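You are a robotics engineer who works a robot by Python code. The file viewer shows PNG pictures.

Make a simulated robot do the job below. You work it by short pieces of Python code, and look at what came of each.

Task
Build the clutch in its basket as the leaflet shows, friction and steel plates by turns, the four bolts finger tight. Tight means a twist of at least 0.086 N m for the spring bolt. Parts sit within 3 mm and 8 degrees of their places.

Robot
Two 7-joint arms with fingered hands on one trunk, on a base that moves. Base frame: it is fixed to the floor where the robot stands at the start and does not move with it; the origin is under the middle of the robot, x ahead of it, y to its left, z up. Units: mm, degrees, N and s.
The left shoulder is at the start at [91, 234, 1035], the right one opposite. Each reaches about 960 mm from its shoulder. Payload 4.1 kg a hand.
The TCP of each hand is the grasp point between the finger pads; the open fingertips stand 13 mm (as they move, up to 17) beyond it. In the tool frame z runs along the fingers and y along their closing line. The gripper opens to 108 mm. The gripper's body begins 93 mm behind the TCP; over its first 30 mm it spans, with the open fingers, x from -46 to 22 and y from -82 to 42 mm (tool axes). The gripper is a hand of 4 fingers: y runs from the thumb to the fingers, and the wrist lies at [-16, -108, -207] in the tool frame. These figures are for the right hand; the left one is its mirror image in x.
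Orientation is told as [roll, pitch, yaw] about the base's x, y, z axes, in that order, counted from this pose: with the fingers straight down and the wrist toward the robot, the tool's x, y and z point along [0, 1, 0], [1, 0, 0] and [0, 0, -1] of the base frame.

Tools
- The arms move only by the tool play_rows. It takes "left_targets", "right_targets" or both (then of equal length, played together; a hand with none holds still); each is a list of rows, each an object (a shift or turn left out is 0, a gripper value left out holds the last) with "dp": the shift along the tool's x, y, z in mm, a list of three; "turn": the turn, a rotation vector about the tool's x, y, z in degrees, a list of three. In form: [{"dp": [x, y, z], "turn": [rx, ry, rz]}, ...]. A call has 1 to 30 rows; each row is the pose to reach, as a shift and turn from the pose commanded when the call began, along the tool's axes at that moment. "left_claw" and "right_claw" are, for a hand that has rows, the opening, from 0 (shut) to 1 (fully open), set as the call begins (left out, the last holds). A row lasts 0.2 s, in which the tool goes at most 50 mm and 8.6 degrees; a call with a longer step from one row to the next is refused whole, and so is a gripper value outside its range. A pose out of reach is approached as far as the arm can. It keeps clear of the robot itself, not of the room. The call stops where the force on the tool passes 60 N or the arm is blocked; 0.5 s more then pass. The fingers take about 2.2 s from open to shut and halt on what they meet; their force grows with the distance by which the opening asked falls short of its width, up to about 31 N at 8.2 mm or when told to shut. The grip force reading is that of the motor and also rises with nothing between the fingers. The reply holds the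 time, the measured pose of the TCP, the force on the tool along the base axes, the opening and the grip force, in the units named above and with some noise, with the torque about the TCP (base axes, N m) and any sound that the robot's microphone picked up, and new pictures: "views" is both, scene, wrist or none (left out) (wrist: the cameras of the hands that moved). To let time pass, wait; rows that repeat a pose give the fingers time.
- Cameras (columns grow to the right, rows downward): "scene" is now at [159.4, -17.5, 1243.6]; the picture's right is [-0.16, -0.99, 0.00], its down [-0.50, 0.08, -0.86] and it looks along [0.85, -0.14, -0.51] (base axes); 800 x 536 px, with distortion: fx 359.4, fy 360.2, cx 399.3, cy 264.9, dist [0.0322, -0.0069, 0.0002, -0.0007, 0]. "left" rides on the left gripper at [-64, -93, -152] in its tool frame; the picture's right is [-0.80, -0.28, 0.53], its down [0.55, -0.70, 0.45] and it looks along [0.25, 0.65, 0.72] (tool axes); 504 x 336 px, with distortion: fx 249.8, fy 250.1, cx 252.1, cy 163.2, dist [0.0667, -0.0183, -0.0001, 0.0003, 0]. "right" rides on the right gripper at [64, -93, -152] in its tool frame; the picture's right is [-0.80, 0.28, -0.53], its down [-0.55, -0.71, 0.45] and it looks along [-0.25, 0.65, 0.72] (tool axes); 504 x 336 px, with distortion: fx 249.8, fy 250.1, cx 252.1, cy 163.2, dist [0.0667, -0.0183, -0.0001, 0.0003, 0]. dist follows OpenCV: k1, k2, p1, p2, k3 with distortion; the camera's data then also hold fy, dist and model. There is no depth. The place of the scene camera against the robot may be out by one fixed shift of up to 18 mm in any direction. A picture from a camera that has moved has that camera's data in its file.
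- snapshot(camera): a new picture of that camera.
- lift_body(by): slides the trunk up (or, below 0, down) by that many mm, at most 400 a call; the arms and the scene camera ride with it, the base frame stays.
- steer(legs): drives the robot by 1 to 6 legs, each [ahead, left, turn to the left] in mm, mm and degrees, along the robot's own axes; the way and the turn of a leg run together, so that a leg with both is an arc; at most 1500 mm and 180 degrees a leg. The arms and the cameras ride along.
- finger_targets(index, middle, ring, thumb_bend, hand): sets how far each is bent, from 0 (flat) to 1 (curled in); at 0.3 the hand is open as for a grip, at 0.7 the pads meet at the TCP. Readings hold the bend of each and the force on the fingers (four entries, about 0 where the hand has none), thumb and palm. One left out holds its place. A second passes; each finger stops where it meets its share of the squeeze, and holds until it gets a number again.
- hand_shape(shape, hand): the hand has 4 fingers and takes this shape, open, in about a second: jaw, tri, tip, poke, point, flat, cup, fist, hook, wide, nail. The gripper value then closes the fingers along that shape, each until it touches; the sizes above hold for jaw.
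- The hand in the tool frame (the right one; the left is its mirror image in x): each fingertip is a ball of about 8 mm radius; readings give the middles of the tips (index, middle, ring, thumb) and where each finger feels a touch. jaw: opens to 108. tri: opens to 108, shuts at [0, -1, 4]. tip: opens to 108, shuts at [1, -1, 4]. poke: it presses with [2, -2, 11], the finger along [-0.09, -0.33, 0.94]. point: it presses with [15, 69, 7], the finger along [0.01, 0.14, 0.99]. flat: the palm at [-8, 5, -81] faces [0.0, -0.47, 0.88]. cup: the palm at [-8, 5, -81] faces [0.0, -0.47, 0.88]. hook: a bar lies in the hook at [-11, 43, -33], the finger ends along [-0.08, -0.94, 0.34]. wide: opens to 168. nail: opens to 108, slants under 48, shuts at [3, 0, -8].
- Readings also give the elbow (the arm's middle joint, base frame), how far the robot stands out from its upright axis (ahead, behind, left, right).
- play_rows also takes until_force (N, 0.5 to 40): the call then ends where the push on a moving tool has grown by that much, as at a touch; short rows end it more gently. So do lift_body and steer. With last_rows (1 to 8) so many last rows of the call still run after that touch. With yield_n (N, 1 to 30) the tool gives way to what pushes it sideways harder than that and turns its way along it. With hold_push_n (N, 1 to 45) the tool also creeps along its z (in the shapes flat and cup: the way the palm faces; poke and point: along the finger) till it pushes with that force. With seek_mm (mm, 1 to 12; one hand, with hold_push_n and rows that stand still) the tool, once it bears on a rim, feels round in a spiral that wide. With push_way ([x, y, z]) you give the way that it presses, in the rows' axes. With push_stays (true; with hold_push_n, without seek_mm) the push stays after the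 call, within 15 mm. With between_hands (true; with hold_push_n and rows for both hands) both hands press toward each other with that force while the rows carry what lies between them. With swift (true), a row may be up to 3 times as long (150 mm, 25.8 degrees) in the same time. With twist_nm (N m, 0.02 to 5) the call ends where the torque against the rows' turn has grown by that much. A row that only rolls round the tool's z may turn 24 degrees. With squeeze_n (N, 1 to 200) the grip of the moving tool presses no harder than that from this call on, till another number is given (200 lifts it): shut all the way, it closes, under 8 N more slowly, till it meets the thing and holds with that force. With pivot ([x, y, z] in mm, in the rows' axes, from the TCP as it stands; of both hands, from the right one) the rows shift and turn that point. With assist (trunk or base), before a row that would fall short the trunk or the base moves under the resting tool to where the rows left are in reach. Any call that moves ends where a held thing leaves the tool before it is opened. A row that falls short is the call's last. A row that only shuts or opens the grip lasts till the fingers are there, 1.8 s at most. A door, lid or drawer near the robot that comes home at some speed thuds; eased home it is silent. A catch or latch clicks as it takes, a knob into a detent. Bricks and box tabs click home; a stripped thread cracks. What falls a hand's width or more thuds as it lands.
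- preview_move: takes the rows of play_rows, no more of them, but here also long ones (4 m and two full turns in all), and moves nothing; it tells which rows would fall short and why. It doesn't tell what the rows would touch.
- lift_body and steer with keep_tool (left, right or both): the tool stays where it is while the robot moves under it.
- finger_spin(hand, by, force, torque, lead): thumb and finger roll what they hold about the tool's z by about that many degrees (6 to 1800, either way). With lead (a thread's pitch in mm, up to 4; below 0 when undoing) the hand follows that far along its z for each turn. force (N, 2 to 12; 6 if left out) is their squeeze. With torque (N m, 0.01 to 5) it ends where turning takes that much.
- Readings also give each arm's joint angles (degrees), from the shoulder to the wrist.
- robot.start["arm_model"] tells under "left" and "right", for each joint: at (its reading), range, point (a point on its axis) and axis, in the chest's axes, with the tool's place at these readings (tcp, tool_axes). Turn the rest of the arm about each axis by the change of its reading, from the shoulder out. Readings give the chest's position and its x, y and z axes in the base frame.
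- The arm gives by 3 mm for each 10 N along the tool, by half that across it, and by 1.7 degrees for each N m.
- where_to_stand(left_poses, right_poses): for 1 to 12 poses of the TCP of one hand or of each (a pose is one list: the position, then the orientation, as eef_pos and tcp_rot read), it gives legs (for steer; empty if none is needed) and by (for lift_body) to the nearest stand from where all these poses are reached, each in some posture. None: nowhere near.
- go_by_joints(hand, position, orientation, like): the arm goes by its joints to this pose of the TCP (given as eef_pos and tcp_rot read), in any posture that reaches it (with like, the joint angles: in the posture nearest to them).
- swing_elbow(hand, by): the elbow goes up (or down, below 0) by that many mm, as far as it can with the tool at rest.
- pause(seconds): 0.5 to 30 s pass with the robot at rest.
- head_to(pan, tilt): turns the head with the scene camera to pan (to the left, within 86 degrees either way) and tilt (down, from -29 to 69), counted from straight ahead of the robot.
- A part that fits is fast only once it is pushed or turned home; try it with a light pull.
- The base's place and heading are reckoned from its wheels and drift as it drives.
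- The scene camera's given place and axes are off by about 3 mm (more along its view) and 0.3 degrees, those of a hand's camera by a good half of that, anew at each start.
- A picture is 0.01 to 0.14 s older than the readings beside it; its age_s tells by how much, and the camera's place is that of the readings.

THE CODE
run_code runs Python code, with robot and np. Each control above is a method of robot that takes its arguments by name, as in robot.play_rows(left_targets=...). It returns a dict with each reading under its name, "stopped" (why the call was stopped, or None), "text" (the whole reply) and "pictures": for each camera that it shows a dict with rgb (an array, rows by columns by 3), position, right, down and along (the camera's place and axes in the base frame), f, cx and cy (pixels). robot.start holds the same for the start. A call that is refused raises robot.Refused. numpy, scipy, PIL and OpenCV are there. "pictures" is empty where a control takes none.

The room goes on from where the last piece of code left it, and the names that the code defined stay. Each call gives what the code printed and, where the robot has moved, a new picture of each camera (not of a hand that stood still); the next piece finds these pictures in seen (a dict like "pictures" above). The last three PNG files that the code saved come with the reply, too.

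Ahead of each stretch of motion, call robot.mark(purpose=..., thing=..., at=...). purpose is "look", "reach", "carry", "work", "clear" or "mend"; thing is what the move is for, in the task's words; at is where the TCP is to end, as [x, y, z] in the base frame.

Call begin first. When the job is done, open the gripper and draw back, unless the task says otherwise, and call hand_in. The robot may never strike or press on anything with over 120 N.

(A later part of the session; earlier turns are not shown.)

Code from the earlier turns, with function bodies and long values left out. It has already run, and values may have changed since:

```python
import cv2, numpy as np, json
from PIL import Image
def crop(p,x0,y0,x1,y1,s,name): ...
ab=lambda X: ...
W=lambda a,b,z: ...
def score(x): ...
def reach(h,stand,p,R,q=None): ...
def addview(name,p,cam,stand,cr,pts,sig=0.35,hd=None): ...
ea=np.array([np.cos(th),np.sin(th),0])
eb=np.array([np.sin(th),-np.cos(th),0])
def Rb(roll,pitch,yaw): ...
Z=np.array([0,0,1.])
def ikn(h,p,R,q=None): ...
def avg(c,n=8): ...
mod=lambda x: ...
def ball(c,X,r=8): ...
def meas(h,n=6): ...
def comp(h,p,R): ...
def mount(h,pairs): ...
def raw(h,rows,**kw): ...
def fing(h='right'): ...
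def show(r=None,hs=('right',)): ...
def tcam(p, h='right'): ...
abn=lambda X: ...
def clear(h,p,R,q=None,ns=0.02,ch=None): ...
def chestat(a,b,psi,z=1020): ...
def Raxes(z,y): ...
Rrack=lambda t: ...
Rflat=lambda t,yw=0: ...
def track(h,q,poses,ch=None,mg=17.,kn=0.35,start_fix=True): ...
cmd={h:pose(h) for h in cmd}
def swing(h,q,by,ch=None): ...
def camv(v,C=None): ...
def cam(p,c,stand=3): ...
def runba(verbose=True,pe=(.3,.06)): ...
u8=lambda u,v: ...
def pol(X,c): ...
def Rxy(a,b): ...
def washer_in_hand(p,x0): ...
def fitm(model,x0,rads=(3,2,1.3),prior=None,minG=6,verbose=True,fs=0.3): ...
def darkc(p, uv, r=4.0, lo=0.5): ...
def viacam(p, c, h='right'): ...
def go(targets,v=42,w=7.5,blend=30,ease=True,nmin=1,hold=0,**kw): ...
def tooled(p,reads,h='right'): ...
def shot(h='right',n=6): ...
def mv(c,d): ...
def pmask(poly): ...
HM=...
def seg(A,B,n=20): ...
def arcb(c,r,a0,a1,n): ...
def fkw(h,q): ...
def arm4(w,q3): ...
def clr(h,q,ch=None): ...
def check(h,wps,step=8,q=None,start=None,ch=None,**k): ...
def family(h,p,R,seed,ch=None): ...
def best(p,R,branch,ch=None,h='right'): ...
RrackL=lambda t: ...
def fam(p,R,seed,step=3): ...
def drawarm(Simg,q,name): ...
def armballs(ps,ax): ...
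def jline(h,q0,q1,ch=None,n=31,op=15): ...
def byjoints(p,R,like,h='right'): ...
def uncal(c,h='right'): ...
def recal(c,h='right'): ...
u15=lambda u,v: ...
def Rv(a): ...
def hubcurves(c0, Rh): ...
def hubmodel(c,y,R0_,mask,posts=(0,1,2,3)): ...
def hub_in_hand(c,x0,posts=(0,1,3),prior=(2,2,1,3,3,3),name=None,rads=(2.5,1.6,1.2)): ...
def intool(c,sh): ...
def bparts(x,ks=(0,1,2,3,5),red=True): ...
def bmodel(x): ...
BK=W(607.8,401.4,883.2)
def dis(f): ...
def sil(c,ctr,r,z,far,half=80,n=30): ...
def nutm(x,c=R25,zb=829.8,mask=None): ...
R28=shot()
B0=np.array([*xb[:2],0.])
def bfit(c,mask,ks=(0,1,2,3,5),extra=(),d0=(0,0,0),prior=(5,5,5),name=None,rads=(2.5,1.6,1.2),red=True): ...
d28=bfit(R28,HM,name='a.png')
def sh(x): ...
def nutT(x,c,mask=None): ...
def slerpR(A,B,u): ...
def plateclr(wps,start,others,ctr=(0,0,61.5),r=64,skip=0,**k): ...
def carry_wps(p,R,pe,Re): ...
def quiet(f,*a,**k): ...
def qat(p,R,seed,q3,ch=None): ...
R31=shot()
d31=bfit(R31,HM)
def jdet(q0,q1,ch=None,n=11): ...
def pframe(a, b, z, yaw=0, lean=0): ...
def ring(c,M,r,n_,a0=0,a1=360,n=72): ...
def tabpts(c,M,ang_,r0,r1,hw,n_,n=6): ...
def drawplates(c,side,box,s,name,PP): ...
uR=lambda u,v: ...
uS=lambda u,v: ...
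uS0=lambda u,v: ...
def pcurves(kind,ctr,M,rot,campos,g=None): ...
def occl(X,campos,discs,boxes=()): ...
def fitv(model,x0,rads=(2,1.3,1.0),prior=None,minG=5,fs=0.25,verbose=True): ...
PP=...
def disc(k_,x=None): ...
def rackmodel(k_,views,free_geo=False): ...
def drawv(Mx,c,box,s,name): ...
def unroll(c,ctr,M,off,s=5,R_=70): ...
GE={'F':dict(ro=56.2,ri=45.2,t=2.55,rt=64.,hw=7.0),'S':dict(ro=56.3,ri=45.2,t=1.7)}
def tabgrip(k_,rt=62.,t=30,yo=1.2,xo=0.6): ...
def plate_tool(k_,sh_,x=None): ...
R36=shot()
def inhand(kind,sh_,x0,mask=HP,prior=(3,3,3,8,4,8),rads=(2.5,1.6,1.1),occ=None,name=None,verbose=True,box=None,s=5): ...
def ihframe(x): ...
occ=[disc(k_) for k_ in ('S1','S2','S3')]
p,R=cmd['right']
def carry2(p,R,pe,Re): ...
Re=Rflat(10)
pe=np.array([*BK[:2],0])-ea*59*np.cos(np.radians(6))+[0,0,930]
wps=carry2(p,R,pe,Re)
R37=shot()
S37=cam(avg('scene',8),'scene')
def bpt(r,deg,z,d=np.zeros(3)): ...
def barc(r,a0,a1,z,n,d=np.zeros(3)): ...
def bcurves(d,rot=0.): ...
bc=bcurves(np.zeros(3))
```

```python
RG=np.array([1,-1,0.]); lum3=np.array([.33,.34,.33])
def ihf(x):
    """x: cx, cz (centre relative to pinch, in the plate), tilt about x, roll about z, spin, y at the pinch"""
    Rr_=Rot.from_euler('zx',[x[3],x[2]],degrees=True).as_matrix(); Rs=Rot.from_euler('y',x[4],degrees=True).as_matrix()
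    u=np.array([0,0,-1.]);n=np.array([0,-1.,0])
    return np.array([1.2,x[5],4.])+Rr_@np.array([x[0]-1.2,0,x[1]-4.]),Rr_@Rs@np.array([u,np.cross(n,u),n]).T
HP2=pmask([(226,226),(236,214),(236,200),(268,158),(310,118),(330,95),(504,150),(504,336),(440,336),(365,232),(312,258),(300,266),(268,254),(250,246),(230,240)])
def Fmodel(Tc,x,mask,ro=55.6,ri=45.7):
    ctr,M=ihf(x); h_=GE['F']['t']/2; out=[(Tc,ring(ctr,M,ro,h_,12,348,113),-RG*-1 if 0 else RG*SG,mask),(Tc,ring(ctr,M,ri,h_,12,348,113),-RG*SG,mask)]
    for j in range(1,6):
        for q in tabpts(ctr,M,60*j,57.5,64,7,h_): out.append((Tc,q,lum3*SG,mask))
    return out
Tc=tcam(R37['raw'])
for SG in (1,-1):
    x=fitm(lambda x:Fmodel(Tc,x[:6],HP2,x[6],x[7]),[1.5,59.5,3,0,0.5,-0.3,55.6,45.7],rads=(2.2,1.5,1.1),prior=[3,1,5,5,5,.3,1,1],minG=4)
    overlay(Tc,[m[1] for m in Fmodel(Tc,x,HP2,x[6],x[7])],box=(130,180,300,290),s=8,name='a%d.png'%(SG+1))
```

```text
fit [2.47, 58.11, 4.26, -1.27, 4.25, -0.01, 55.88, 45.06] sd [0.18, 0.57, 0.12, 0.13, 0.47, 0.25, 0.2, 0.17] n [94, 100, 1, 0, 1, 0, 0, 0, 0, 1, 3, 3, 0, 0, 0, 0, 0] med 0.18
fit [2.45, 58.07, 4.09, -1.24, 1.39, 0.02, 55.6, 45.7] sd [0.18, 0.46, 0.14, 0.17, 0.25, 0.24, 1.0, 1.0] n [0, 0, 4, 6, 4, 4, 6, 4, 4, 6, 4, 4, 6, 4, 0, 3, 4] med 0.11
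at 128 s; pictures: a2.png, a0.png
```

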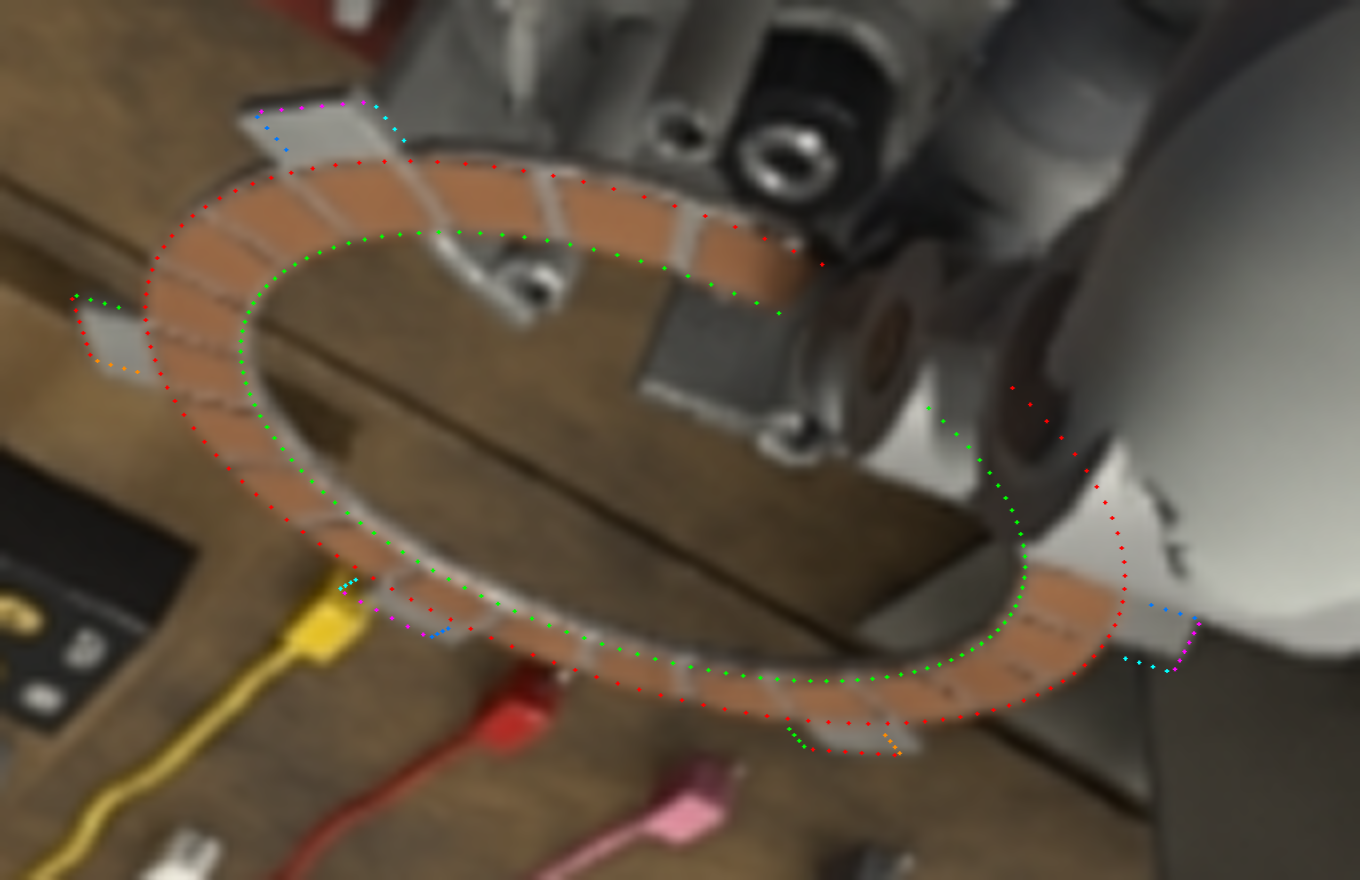

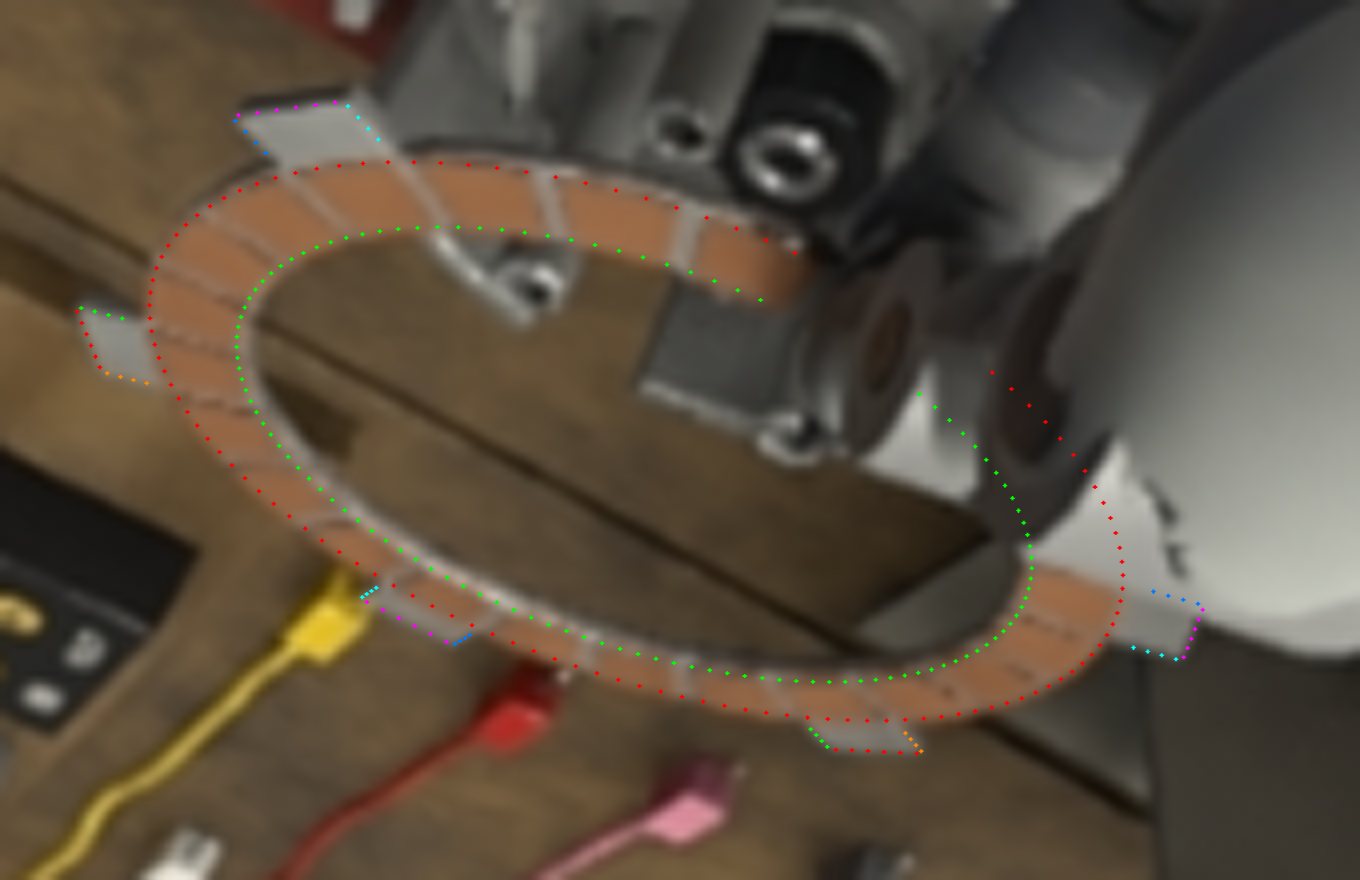

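```python
def Fmodel(Tc,x,mask,ro=55.9,ri=45.1):
    ctr,M=ihf(x); h_=GE['F']['t']/2; out=[(Tc,ring(ctr,M,ro,h_,12,348,113),RG,mask),(Tc,ring(ctr,M,ri,h_,12,348,113),-RG,mask)]
    for j in range(1,6):
        for q in tabpts(ctr,M,60*j,57.5,64,7,h_): out.append((Tc,q,-lum3,mask))
    return out
def Ffit(sh_,x0=(2,58.3,4,-1,1,0),name=None,rads=(2.2,1.5,1.1),mask=None):
    Tc=tcam(sh_['raw']); mask=HP2 if mask is None else mask
    x=fitm(lambda x:Fmodel(Tc,x,mask),np.array(x0,float),rads=rads,prior=[3,1.5,5,5,5,.3],minG=4)
    if name: overlay(Tc,[m[1] for m in Fmodel(Tc,x,mask)],box=(130,180,300,290),s=7,name=name)
    return x
def platemask(sh_,x,kind='F'):
    Tc=tcam(sh_['raw']); ctr,M=ihf(x); m=np.zeros((336,504),np.uint8)
    for h_ in (-1.3,1.3):
        m2=np.zeros_like(m)
        cv2.fillPoly(m2,[np.round(proj(Tc,ring(ctr,M,56.2,h_))).astype(np.int32)],1); cv2.fillPoly(m2,[np.round(proj(Tc,ring(ctr,M,45 if kind=='F' else 42.5,h_))).astype(np.int32)],0); m|=m2
        if kind=='F':
            for j in range(6): cv2.fillPoly(m,[cv2.convexHull(np.round(proj(Tc,np.concatenate(tabpts(ctr,M,60*j,53,64,7,h_)))).astype(np.int32))],1)
    return cv2.dilate(m,np.ones((3,3),np.uint8),iterations=2)
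xi=Ffit(R37)
def bfit2(c,mask,d0=(0,0,0,0),name=None,rads=(2.2,1.5,1.1),prior=(3,3,1.5,1),keys=None):
    keys=keys or ['ro3','ri3','ro4','ri4','ri5','ro5','ro0','ri0','vso3','veo3','vso4','vsi0','vei4','p2','h2','p3','h3','h0','sh','red1','red2']
    def m(d):
        bc=bcurves(d[:3],d[3]); return [(c,bc[k],(-lum3 if k[0]=='h' or k=='sh' else None),mask) for k in keys]
    d=fitm(m,np.array(d0,float),rads=rads,prior=prior,minG=4)
    if name: overlay(c,[q[1] for q in m(d)],s=6,name=name,pad=6)
    return d
mk=HP2|platemask(R37,xi)
d37=bfit2(R37,mk,name='a.png')
print('basket',ab(B0+d37[:3]),'tcp',ab(R37['tp']),'cmd',ab(cmd['right'][0]))
ctr,M=ihf(xi); cw=R37['tp']+R37['tR']@ctr; Mw=R37['tR']@M; print('plate centre',ab(cw),'normal',Mw[:,2]@np.array([ea,eb,Z]).T,'tab dir',np.degrees(np.arctan2(-Mw[:,0]@eb,Mw[:,0]@ea)))
print(np.degrees(Rot.from_matrix(cmd['right'][1].T@R37['tR']).as_rotvec()))
```

```text
fit [2.39, 58.17, 4.3, -1.32, 1.61, 0.15] sd [0.1, 0.32, 0.09, 0.11, 0.2, 0.19] n [94, 98, 4, 6, 4, 4, 6, 4, 4, 5, 4, 4, 6, 4, 0, 3, 4] med 0.2
fit [-1.48, -0.31, -1.01, -0.47] sd [0.4, 0.24, 0.4, 0.23] n [10, 9, 10, 10, 4, 4, 5, 5, 6, 3, 6, 5, 6, 8, 10, 11, 10, 3, 12, 22, 6] med 0.32
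basket [605.7 401.   -1. ] tcp [550.7 402.5 936.5] cmd [549.1 401.4 936. ]
plate centre [608.5 404.9 930.4] normal [ 0.1 -0.   1. ] tab dir 178.3277003344555
[ 0.1  0.1 -0.2]
at 128 s; pictures: a.png
```

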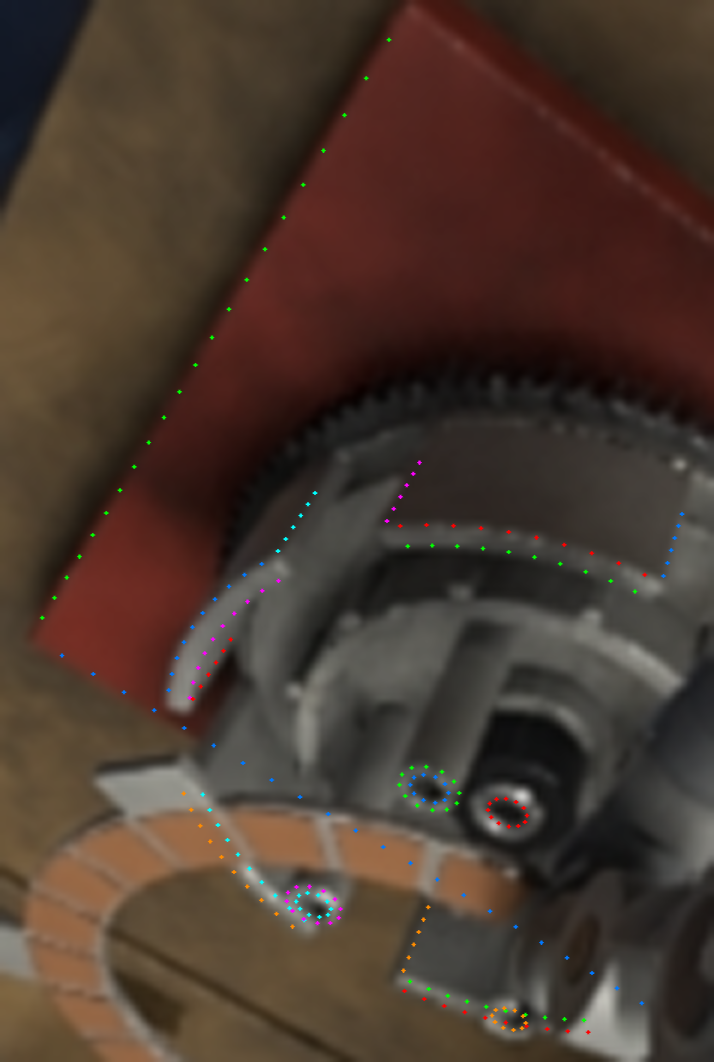

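```python
def placepose(x,axis,zp,phi=6.5,ang_=180.,off=None):
    """TCP pose (picture frame) that puts the plate's centre on the axis, far side down by phi, plate mid-plane at the pinch at height zp"""
    ctr,M=ihf(x); u=np.cos(np.radians(ang_))*ea-np.sin(np.radians(ang_))*eb
    Mw=Rot.from_rotvec(np.radians(-phi)*np.cross(Z,-ea)*-1).as_matrix()@np.array([u,np.cross(Z,u),Z]).T
    R=Mw@M.T; p=np.array([axis[0],axis[1],0])-R@ctr; p[2]=zp-(R@np.array([1.2,x[5],4.]))[2]
    return p,R
def tocmd(p,R,sh_,c0=None):
    c0=c0 or cmd['right']
    return p+c0[0]-sh_['tp'], R@sh_['tR'].T@c0[1]
p1,R1_=placepose(xi,B0+d37[:3],902,6.5,180.38+d37[3])
print(ab(p1),(R1_@ihf(xi)[1])[:,2]@np.array([ea,eb,Z]).T*57.3, R1_[:,2]@np.array([ea,eb,Z]).T*57.3)
p1,R1_=tocmd(p1,R1_,R37); print(ab(p1))
go({'right':[(p1+[0,0,14],R1_),(p1,R1_)]},v=12,blend=8)
show()
R38=shot(); xi=Ffit(R38,xi); mk=HP2|platemask(R38,xi)
d38=bfit2(R38,mk,d37,name='a.png')
def rel(sh_,x,d):
    ctr,M=ihf(x); cw=sh_['tp']+sh_['tR']@ctr; Mw=sh_['tR']@M; e=cw-B0-d[:3]
    print('plate-basket a,b',np.round([e@ea,e@eb],2),'centre z',round(e[2],1),'normal deg',np.round(Mw[:,2]@np.array([ea,eb]).T*57.3,1),'turn',round((np.degrees(np.arctan2(-Mw[:,0]@eb,Mw[:,0]@ea))-180.38-d[3]+180)%360-180,1))
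rel(R38,xi,d38); crop(R38,120,120,310,300,7,'b.png');
```

```text
[547.9 400.1 902. ] [-6.5 -0.  56.9] [57.2 -1.6  2.2]
[546.3 399.1 901.5]
t 129.9 stopped None base [296.1, -261.2, 52.0] chest z 925.3
  right [1138.1, -10.8, 902.4] [-151.1, 87.7, 54.5] ab [546.4 399.5 902.4] F [0.1, -0.2, 0.2] Fm None M [0.0, 0.04, 0.01] w 0.0 16.3 ff [15.1, 0.0, 0.0, 0.0, 15.0, 0.1]
    tips [[1.5, 6.2, 4.6], [-9.0, -3.3, -62.7], [-27.2, -4.6, -71.0], [0.8, -6.8, 2.9]] touch [[1.0, 0.7, 4.3], None, None, [1.5, -1.5, 3.8]] q [86.9, 88.1, -78.9, 98.7, -124.1, 61.3, 69.1] el [ 159.9  674.9 1045.9]
  ["right joints allow a turn about the tool's z of: [230.0, -140.0]"]
fit [2.56, 58.3, 4.27, -1.29, 1.86, 0.15] sd [0.1, 0.32, 0.09, 0.12, 0.22, 0.19] n [94, 99, 4, 6, 4, 4, 6, 4, 4, 6, 4, 4, 6, 4, 0, 3, 4] med 0.2
fit [-1.02, -0.9, -1.94, -1.41] sd [0.55, 0.31, 0.29, 0.25] n [10, 10, 10, 9, 4, 5, 8, 9, 6, 1, 5, 5, 3, 10, 9, 9, 7, 6, 0, 22, 7] med 0.46
plate-basket a,b [-2.2 -1.7] centre z 909.3 normal deg [-6.3  0. ] turn 0.8
at 130 s; pictures: scene, right, a.png, b.png
```

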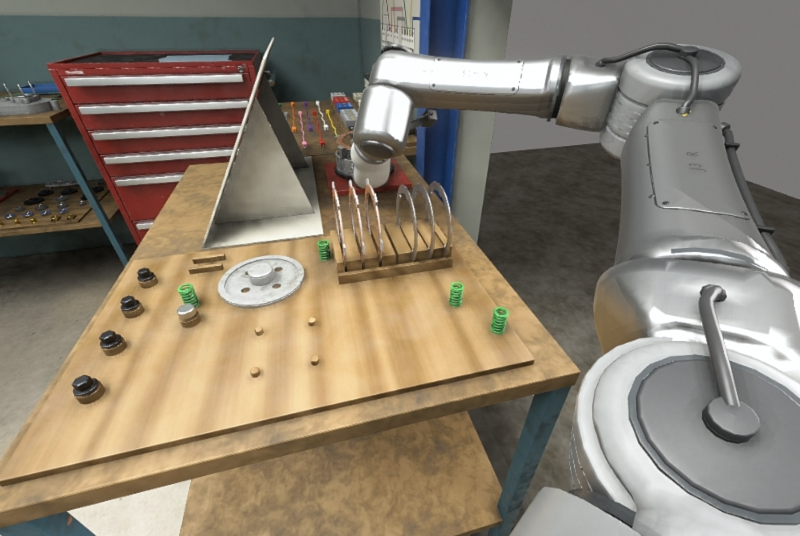

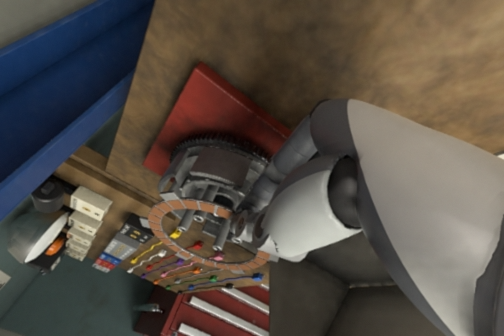

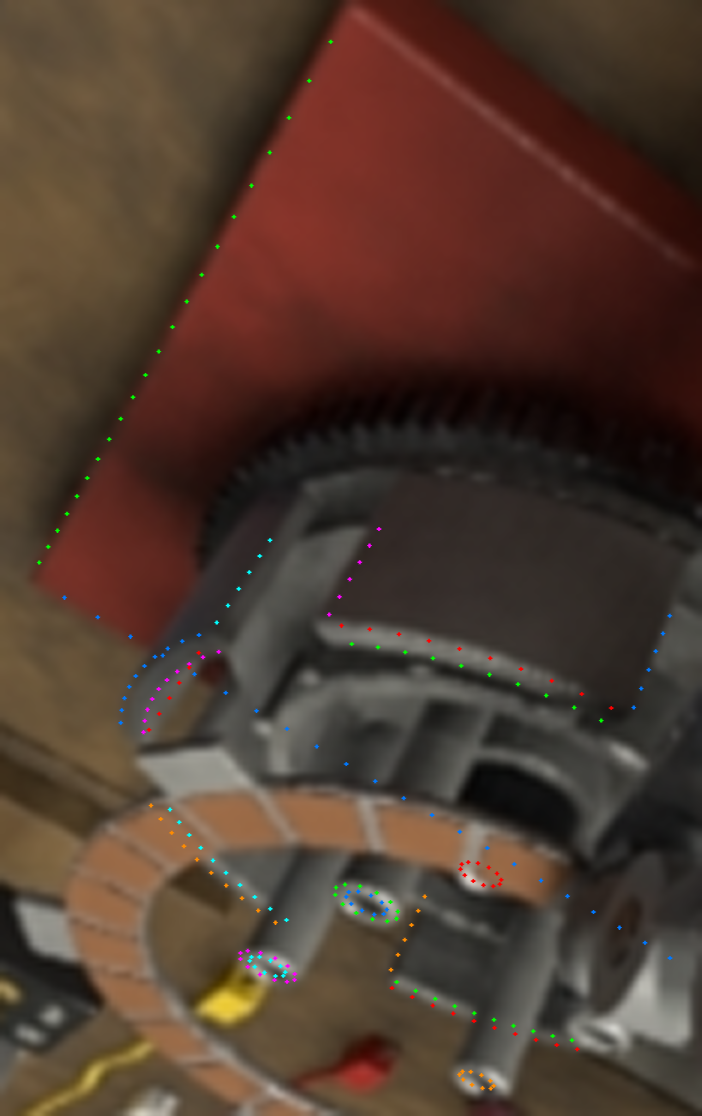

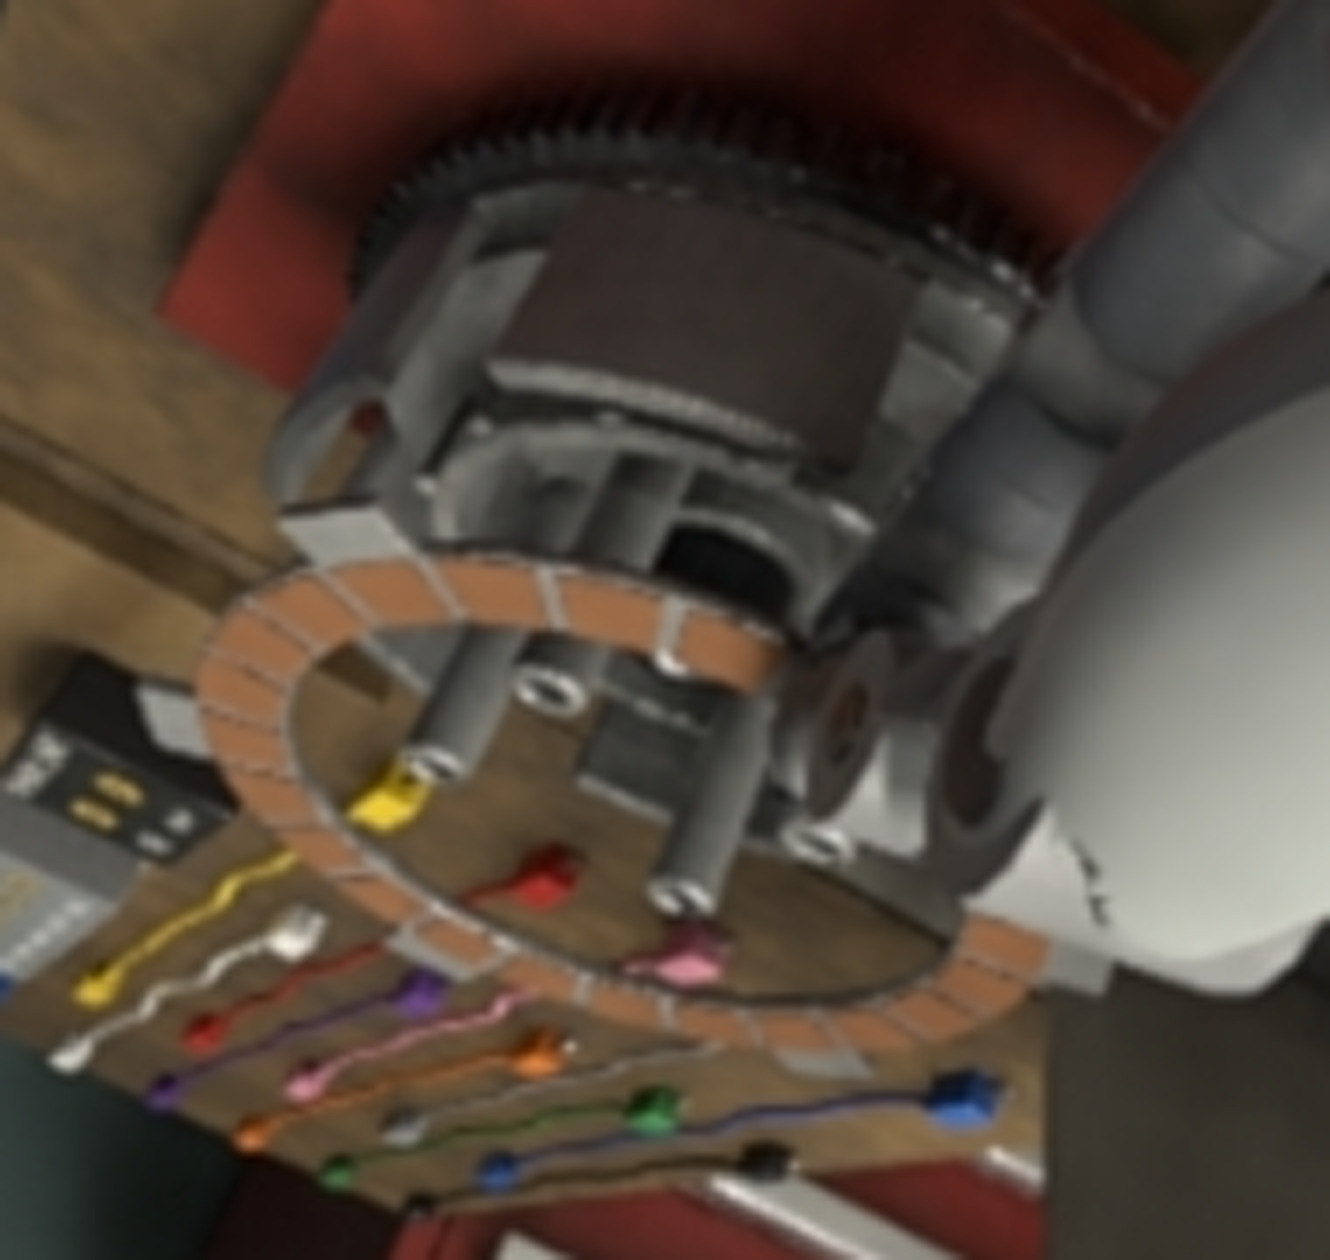

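```python
BG=dict(ri=57.62,ro=61.38,zt=883.67,hw=10.0,rot=0.38,zp=905.5,rp=4.7,hrot=45.,rpp=28.,red=86.5,zr=835.23)
def bpt(r,deg,z,d=np.zeros(3)):
    t=np.radians(np.atleast_1d(deg)); P=B0+d+r*(np.outer(np.cos(t),ea)-np.outer(np.sin(t),eb))+np.array([0,0,z]); return P if np.ndim(deg) else P[0]
def bcurves(d,g=None,cp=None):
    g=g or BG; out={}; rot=g['rot']
    for k in range(6):
        a0,a1=rot+60*k+12,rot+60*k+48
        out['ro%d'%k]=bpt(g['ro'],np.linspace(a0,a1,12),g['zt'],d); out['ri%d'%k]=bpt(g['ri'],np.linspace(a0,a1,12),g['zt'],d)
        for nm,sl,sg in (('s',rot+60*k,1),('e',rot+60*k+60,-1)):
            for rn,r_ in (('o',g['ro']),('i',g['ri'])):
                an=sl+sg*np.degrees(np.arcsin(g['hw']/g['ro']))
                out['v%s%s%d'%(nm,rn,k)]=seg(bpt(r_,an,881.5,d),bpt(r_,an,864,d),8)
    for k in range(4):
        c=bpt(g['rpp'],g['hrot']+90*k,g['zp'],d); out['p%d'%k]=circ(c,g['rp'],12)
        if cp is not None:
            v=np.cross(Z,c-cp); v/=np.linalg.norm(v)
            for sg in (1,-1): out['s%d%d'%(k,sg)]=seg(c+sg*v*g['rp']-[0,0,4],c+sg*v*g['rp']-[0,0,20],6)
    cr=[B0+d+ea*s1*g['red']+eb*s2*g['red']+[0,0,g['zr']] for s1,s2 in ((-1,-1),(-1,1),(1,1),(1,-1))]
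    for k in range(4):
        n_=(cr[k]+cr[(k+1)%4])/2-B0-d; n_[2]=0
        if cp is None or n_@(cp-cr[k])<0: out['red%d'%k]=seg(cr[k],cr[(k+1)%4],24)[1:-1]
    return out
def bvis(X,cp,d,g=None):
    g=g or BG; D=cp-X; D/=np.linalg.norm(D,axis=1)[:,None]; s_=np.arange(2.5,200,1.0)
    P=X[:,None]+D[:,None]*s_[None,:,None]-B0-d; a_=P@ea; b_=-(P@eb); z_=P[...,2]; r_=np.hypot(a_,b_); an=np.degrees(np.arctan2(b_,a_))
    hit=(r_>g['ri'])&(r_<g['ro'])&(z_<g['zt']-.3)&(np.abs((an-g['rot']+30)%60-30)>9.6)
    hit|=(r_<69)&(z_<852)&(z_>841); hit|=(r_<12)&(z_<883); hit|=(r_>37)&(r_<41)&(z_<875)
    for k in range(4):
        t=np.radians(g['hrot']+90*k); hit|=(np.hypot(a_-28*np.cos(t),b_-28*np.sin(t))<4.2)&(z_<905)
    return ~hit.any(1)
def bmod(c,mask,d,g,vis):
    cp=np.array(c['position']); return [(c,X,(bvis(X,cp,d,g) if vis else None),mask) for X in bcurves(d,g,cp).values()]
mk37=HP2|platemask(R37,xi); mk38=HP2|platemask(R38,xi)
VB=[(R28,HM),(R31,HM),(R37,mk37),(R38,mk38)]; ks=['ri','ro','hw','rot','zp','rp','hrot','rpp','red','zr']
def jm(x,vis):
    g=dict(BG); g.update(zip(ks,x[:len(ks)])); out=[]
    for i,(c,mask) in enumerate(VB): out+=bmod(c,mask,x[len(ks)+3*i:len(ks)+3*i+3],g,vis)
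    return out
x0=[BG[k_] for k_ in ks]+list(d28)+list(d31)+list(d37[:3])+list(d38[:3])
xj=fitv(jm,x0,rads=(2,1.3,1.0),prior=[1,1,1,1,1,.5,2,.5,1,1]+[2]*12,minG=4)
BG.update(zip(ks,xj)); print({k_:round(float(v),2) for k_,v in BG.items()})
for i,(c,mask) in enumerate(VB):
    d=xj[len(ks)+3*i:][:3]; print(ab(B0+d))
    if i>=2: overlay(c,[q[1][q[2]] for q in bmod(c,mask,d,BG,True) if q[2].any()],box=(140,110,290,250),s=8,name='a%d.png'%i)
d37=xj[len(ks)+6:][:3]; d38=xj[len(ks)+9:][:3]
def rel(sh_,x,d):
    ctr,M=ihf(x); cw=sh_['tp']+sh_['tR']@ctr; Mw=sh_['tR']@M; e=cw-B0-d[:3]
    print('plate-basket a,b',np.round([e@ea,e@eb],2).tolist(),'centre z',round(e[2],1),'normal deg',np.round(Mw[:,2]@np.array([ea,eb]).T*57.3,1),'turn',round((np.degrees(np.arctan2(-Mw[:,0]@eb,Mw[:,0]@ea))-BG['rot'])%360-180,1))
rel(R37,xi,d37); rel(R38,xi,d38)
```

```text
fit [57.5, 61.01, 8.78, 0.54, 906.31, 4.78, 46.25, 27.88, 86.8, 835.63, -0.7, 0.31, -0.55, 0.06, -0.39, 0.13, -0.56, -0.05, -2.34, -1.14, -0.73, -2.09] sd [0.84, 0.89, 0.22, 0.17, 0.49, 0.17, 0.42, 0.46, 1.27, 1.1, 1.57, 0.36, 2.86, 1.6, 0.35, 3.03, 2.27, 2.04, 2.58, 2.53, 2.21, 1.58] n 872 med 0.3
{'ri': 57.5, 'ro': 61.01, 'zt': 883.67, 'hw': 8.78, 'rot': 0.54, 'zp': 906.31, 'rp': 4.78, 'hrot': 46.25, 'rpp': 27.88, 'red': 86.8, 'zr': 835.63}
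[606.7 400.7  -0.5]
[607.1 401.7   0.1]
[606.7 401.1  -2.3]
[605.9 401.5  -2.1]
plate-basket a,b [1.99, 3.96] centre z 932.7 normal deg [ 5.7 -1.5] turn -2.5
plate-basket a,b [-2.16, -1.54] centre z 909.5 normal deg [-6.3  0. ] turn -0.8
at 130 s; pictures: a2.png, a3.png
```

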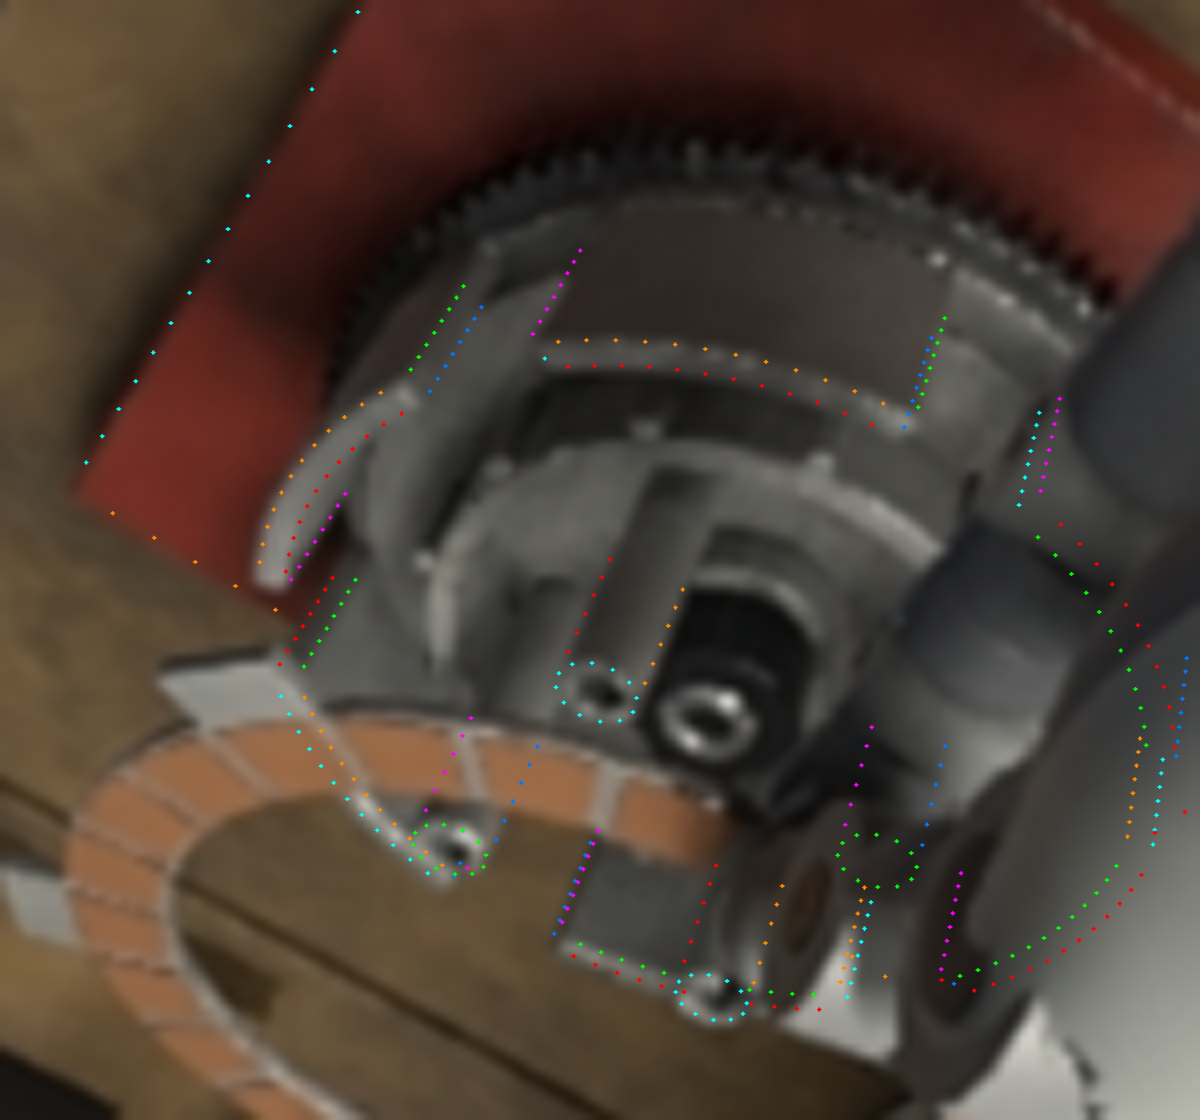

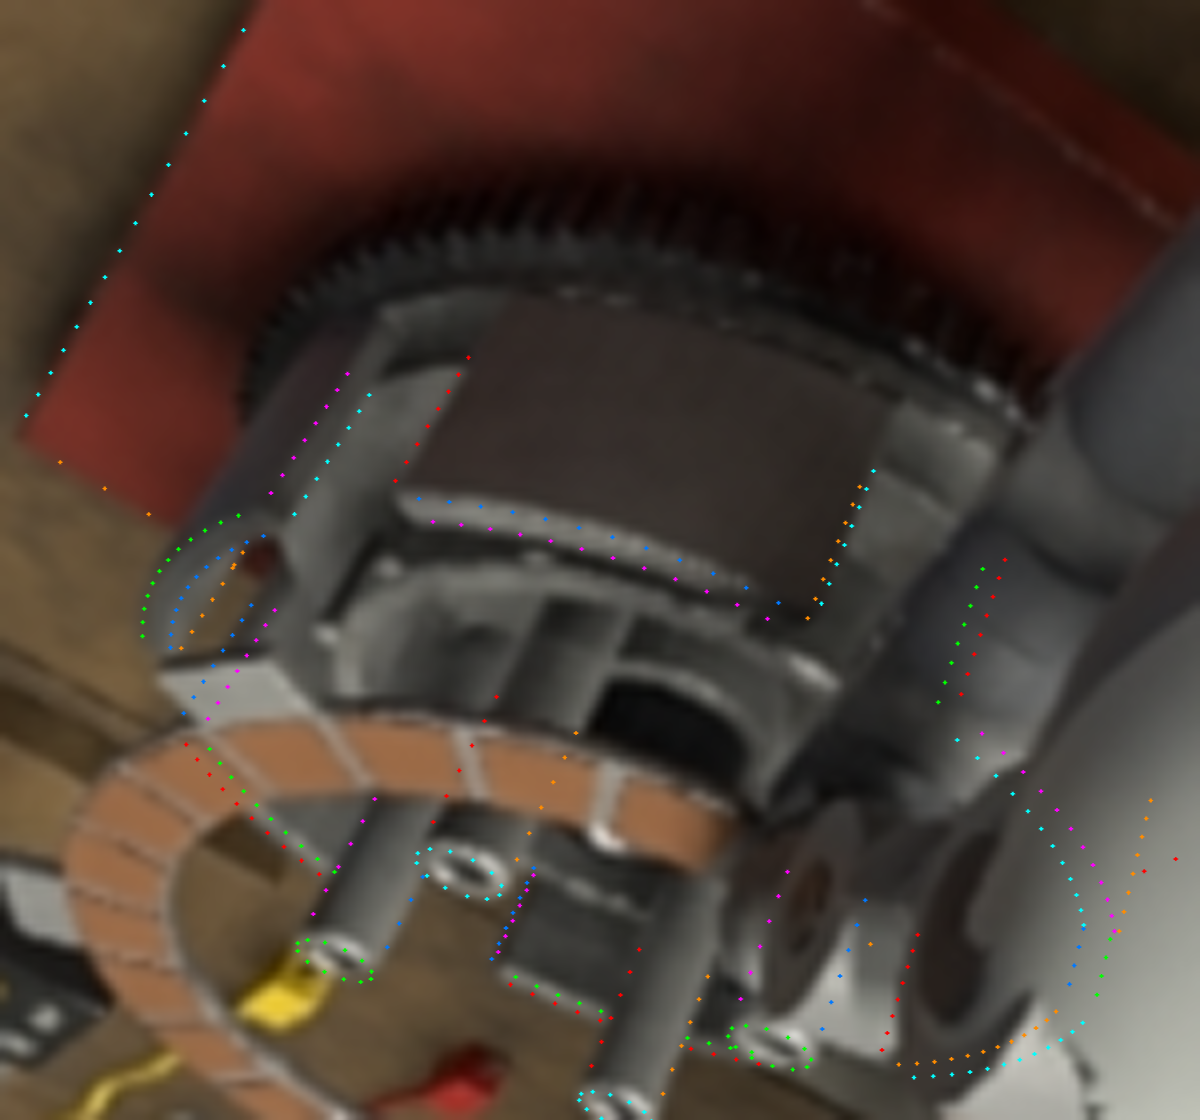

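```python
def topv(c,d,z,s=7,R_=72,curves=()):
    M=np.array([eb,ea,Z]).T; im=unroll(c,B0+d+[0,0,z],M,0,s,R_).copy()
    for X in curves:
        for P in X:
            e=P-B0-d; cv2.circle(im,(int(round((e@eb+R_)*s*4)),int(round((R_-e@ea)*s*4))),5,(255,0,0),-1,cv2.LINE_AA,2)
    return im
d28=xj[len(ks):][:3]; d31=xj[len(ks)+3:][:3]
cs=[]
for k in range(6):
    for sg in (1,-1):
        an=BG['rot']+60*k+sg*np.degrees(np.arcsin(8.78/61)); cs.append(np.array([bpt(r_,an,883.67,d28) for r_ in (52,54,64,66)]))
Image.fromarray(topv(R28,d28,883.67,s=8,curves=cs)).save('a.png')
```

```text
at 130 s; pictures: a.png
```

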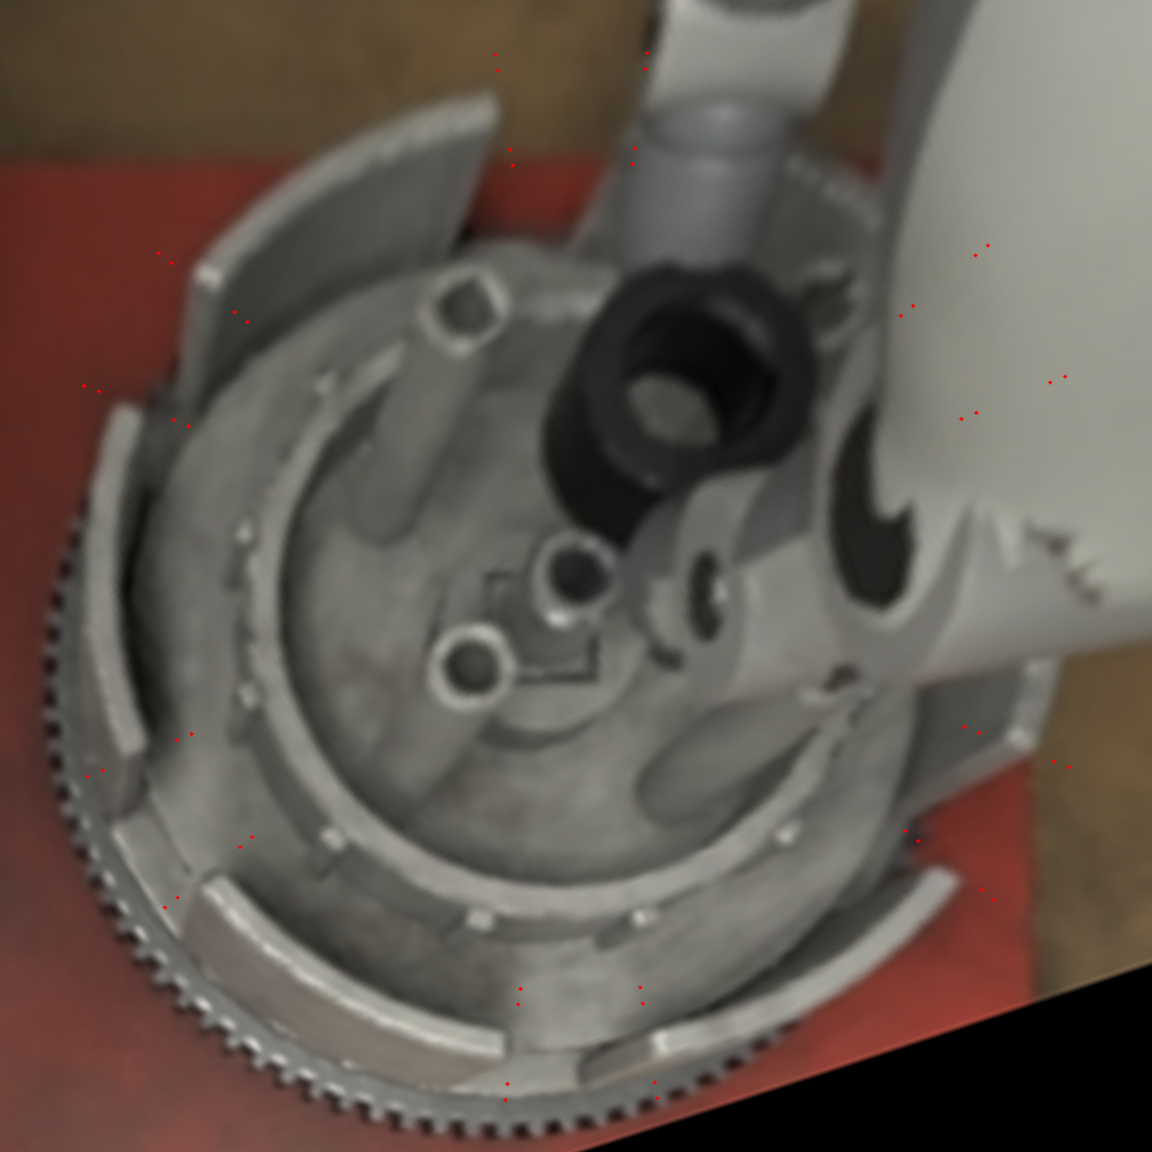

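```python
def placepose(x,axis,zp,phi=6.5,ang_=180.):
    ctr,M=ihf(x); u=np.cos(np.radians(ang_))*ea-np.sin(np.radians(ang_))*eb
    Mw=Rot.from_rotvec(np.radians(phi)*np.cross(Z,ea)).as_matrix()@np.array([u,np.cross(Z,u),Z]).T
    R=Mw@M.T; p=np.array([axis[0],axis[1],0])-R@ctr; p[2]=zp+axis[2]-(R@np.array([1.2,x[5],4.]))[2]
    return p,R
p1,R1_=placepose(xi,B0+d38,900.5,6.5,180+BG['rot'])
print(ab(p1),(R1_@ihf(xi)[1])[:,2]@np.array([ea,eb,Z]).T*57.3, R1_[:,2]@np.array([ea,eb,Z]).T*57.3)
p1,R1_=tocmd(p1,R1_,R38); print(ab(p1))
assert (R1_[:,2]@Z)<-0.1
go({'right':[(p1,R1_)]},v=20,w=4)
show()
def bfit3(sh_,mask,d0,name=None,rads=(2,1.3,1.0),prior=(3,3,1.5)):
    d=fitv(lambda d,vis:bmod(sh_,mask,d,BG,vis),d0,rads=rads,prior=prior,minG=4)
    if name: overlay(sh_,[q[1][q[2]] for q in bmod(sh_,mask,d,BG,True) if q[2].any()],box=(130,130,300,290),s=7,name=name)
    return d
R39=shot(); xi=Ffit(R39,xi); d39=bfit3(R39,HP2|platemask(R39,xi),d38,name='a.png'); rel(R39,xi,d39); print(ab(B0+d39),ab(R39['tp']))
```

```text
[548.  401.4 899.3] [ 6.5  0.  56.9] [ 56.2  -2.5 -10.7]
[548.6 401.4 899.3]
t 131.4 stopped None base [296.1, -261.2, 52.0] chest z 925.3
  right [1138.7, -12.2, 899.0] [-10.0, 79.0, -163.5] ab [546.3 401.  899. ] F [0.6, -0.3, -0.2] Fm None M [0.0, -0.01, 0.01] w 0.0 16.2 ff [15.2, 0.0, 0.1, 0.0, 14.8, 0.0]
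    tips [[1.5, 6.2, 4.6], [-9.0, -3.3, -62.7], [-27.2, -4.6, -71.0], [0.8, -6.8, 2.9]] touch [[0.4, 1.6, 4.4], None, None, [1.8, -1.4, 2.6]] q [88.1, 86.7, -78.0, 89.3, -106.6, 65.1, 54.3] el [ 166.   667.3 1049.9]
  ["right joints allow a turn about the tool's z of: [360.0, -140.0]"]
fit [2.53, 58.43, 4.06, -1.11, 1.61, 0.19] sd [0.1, 0.34, 0.1, 0.12, 0.25, 0.19] n [87, 90, 4, 6, 4, 4, 6, 4, 4, 6, 0, 4, 6, 4, 0, 3, 4] med 0.2
fit [-2.41, -0.5, -1.49] sd [0.75, 0.6, 0.72] n 179 med 0.4
plate-basket a,b [0.01, -0.08] centre z 893.0 normal deg [6.7 0.5] turn 0.4
[604.8 400.8  -1.5] [546.8 400.8 898.8]
at 131 s; pictures: scene, right, a.png
```

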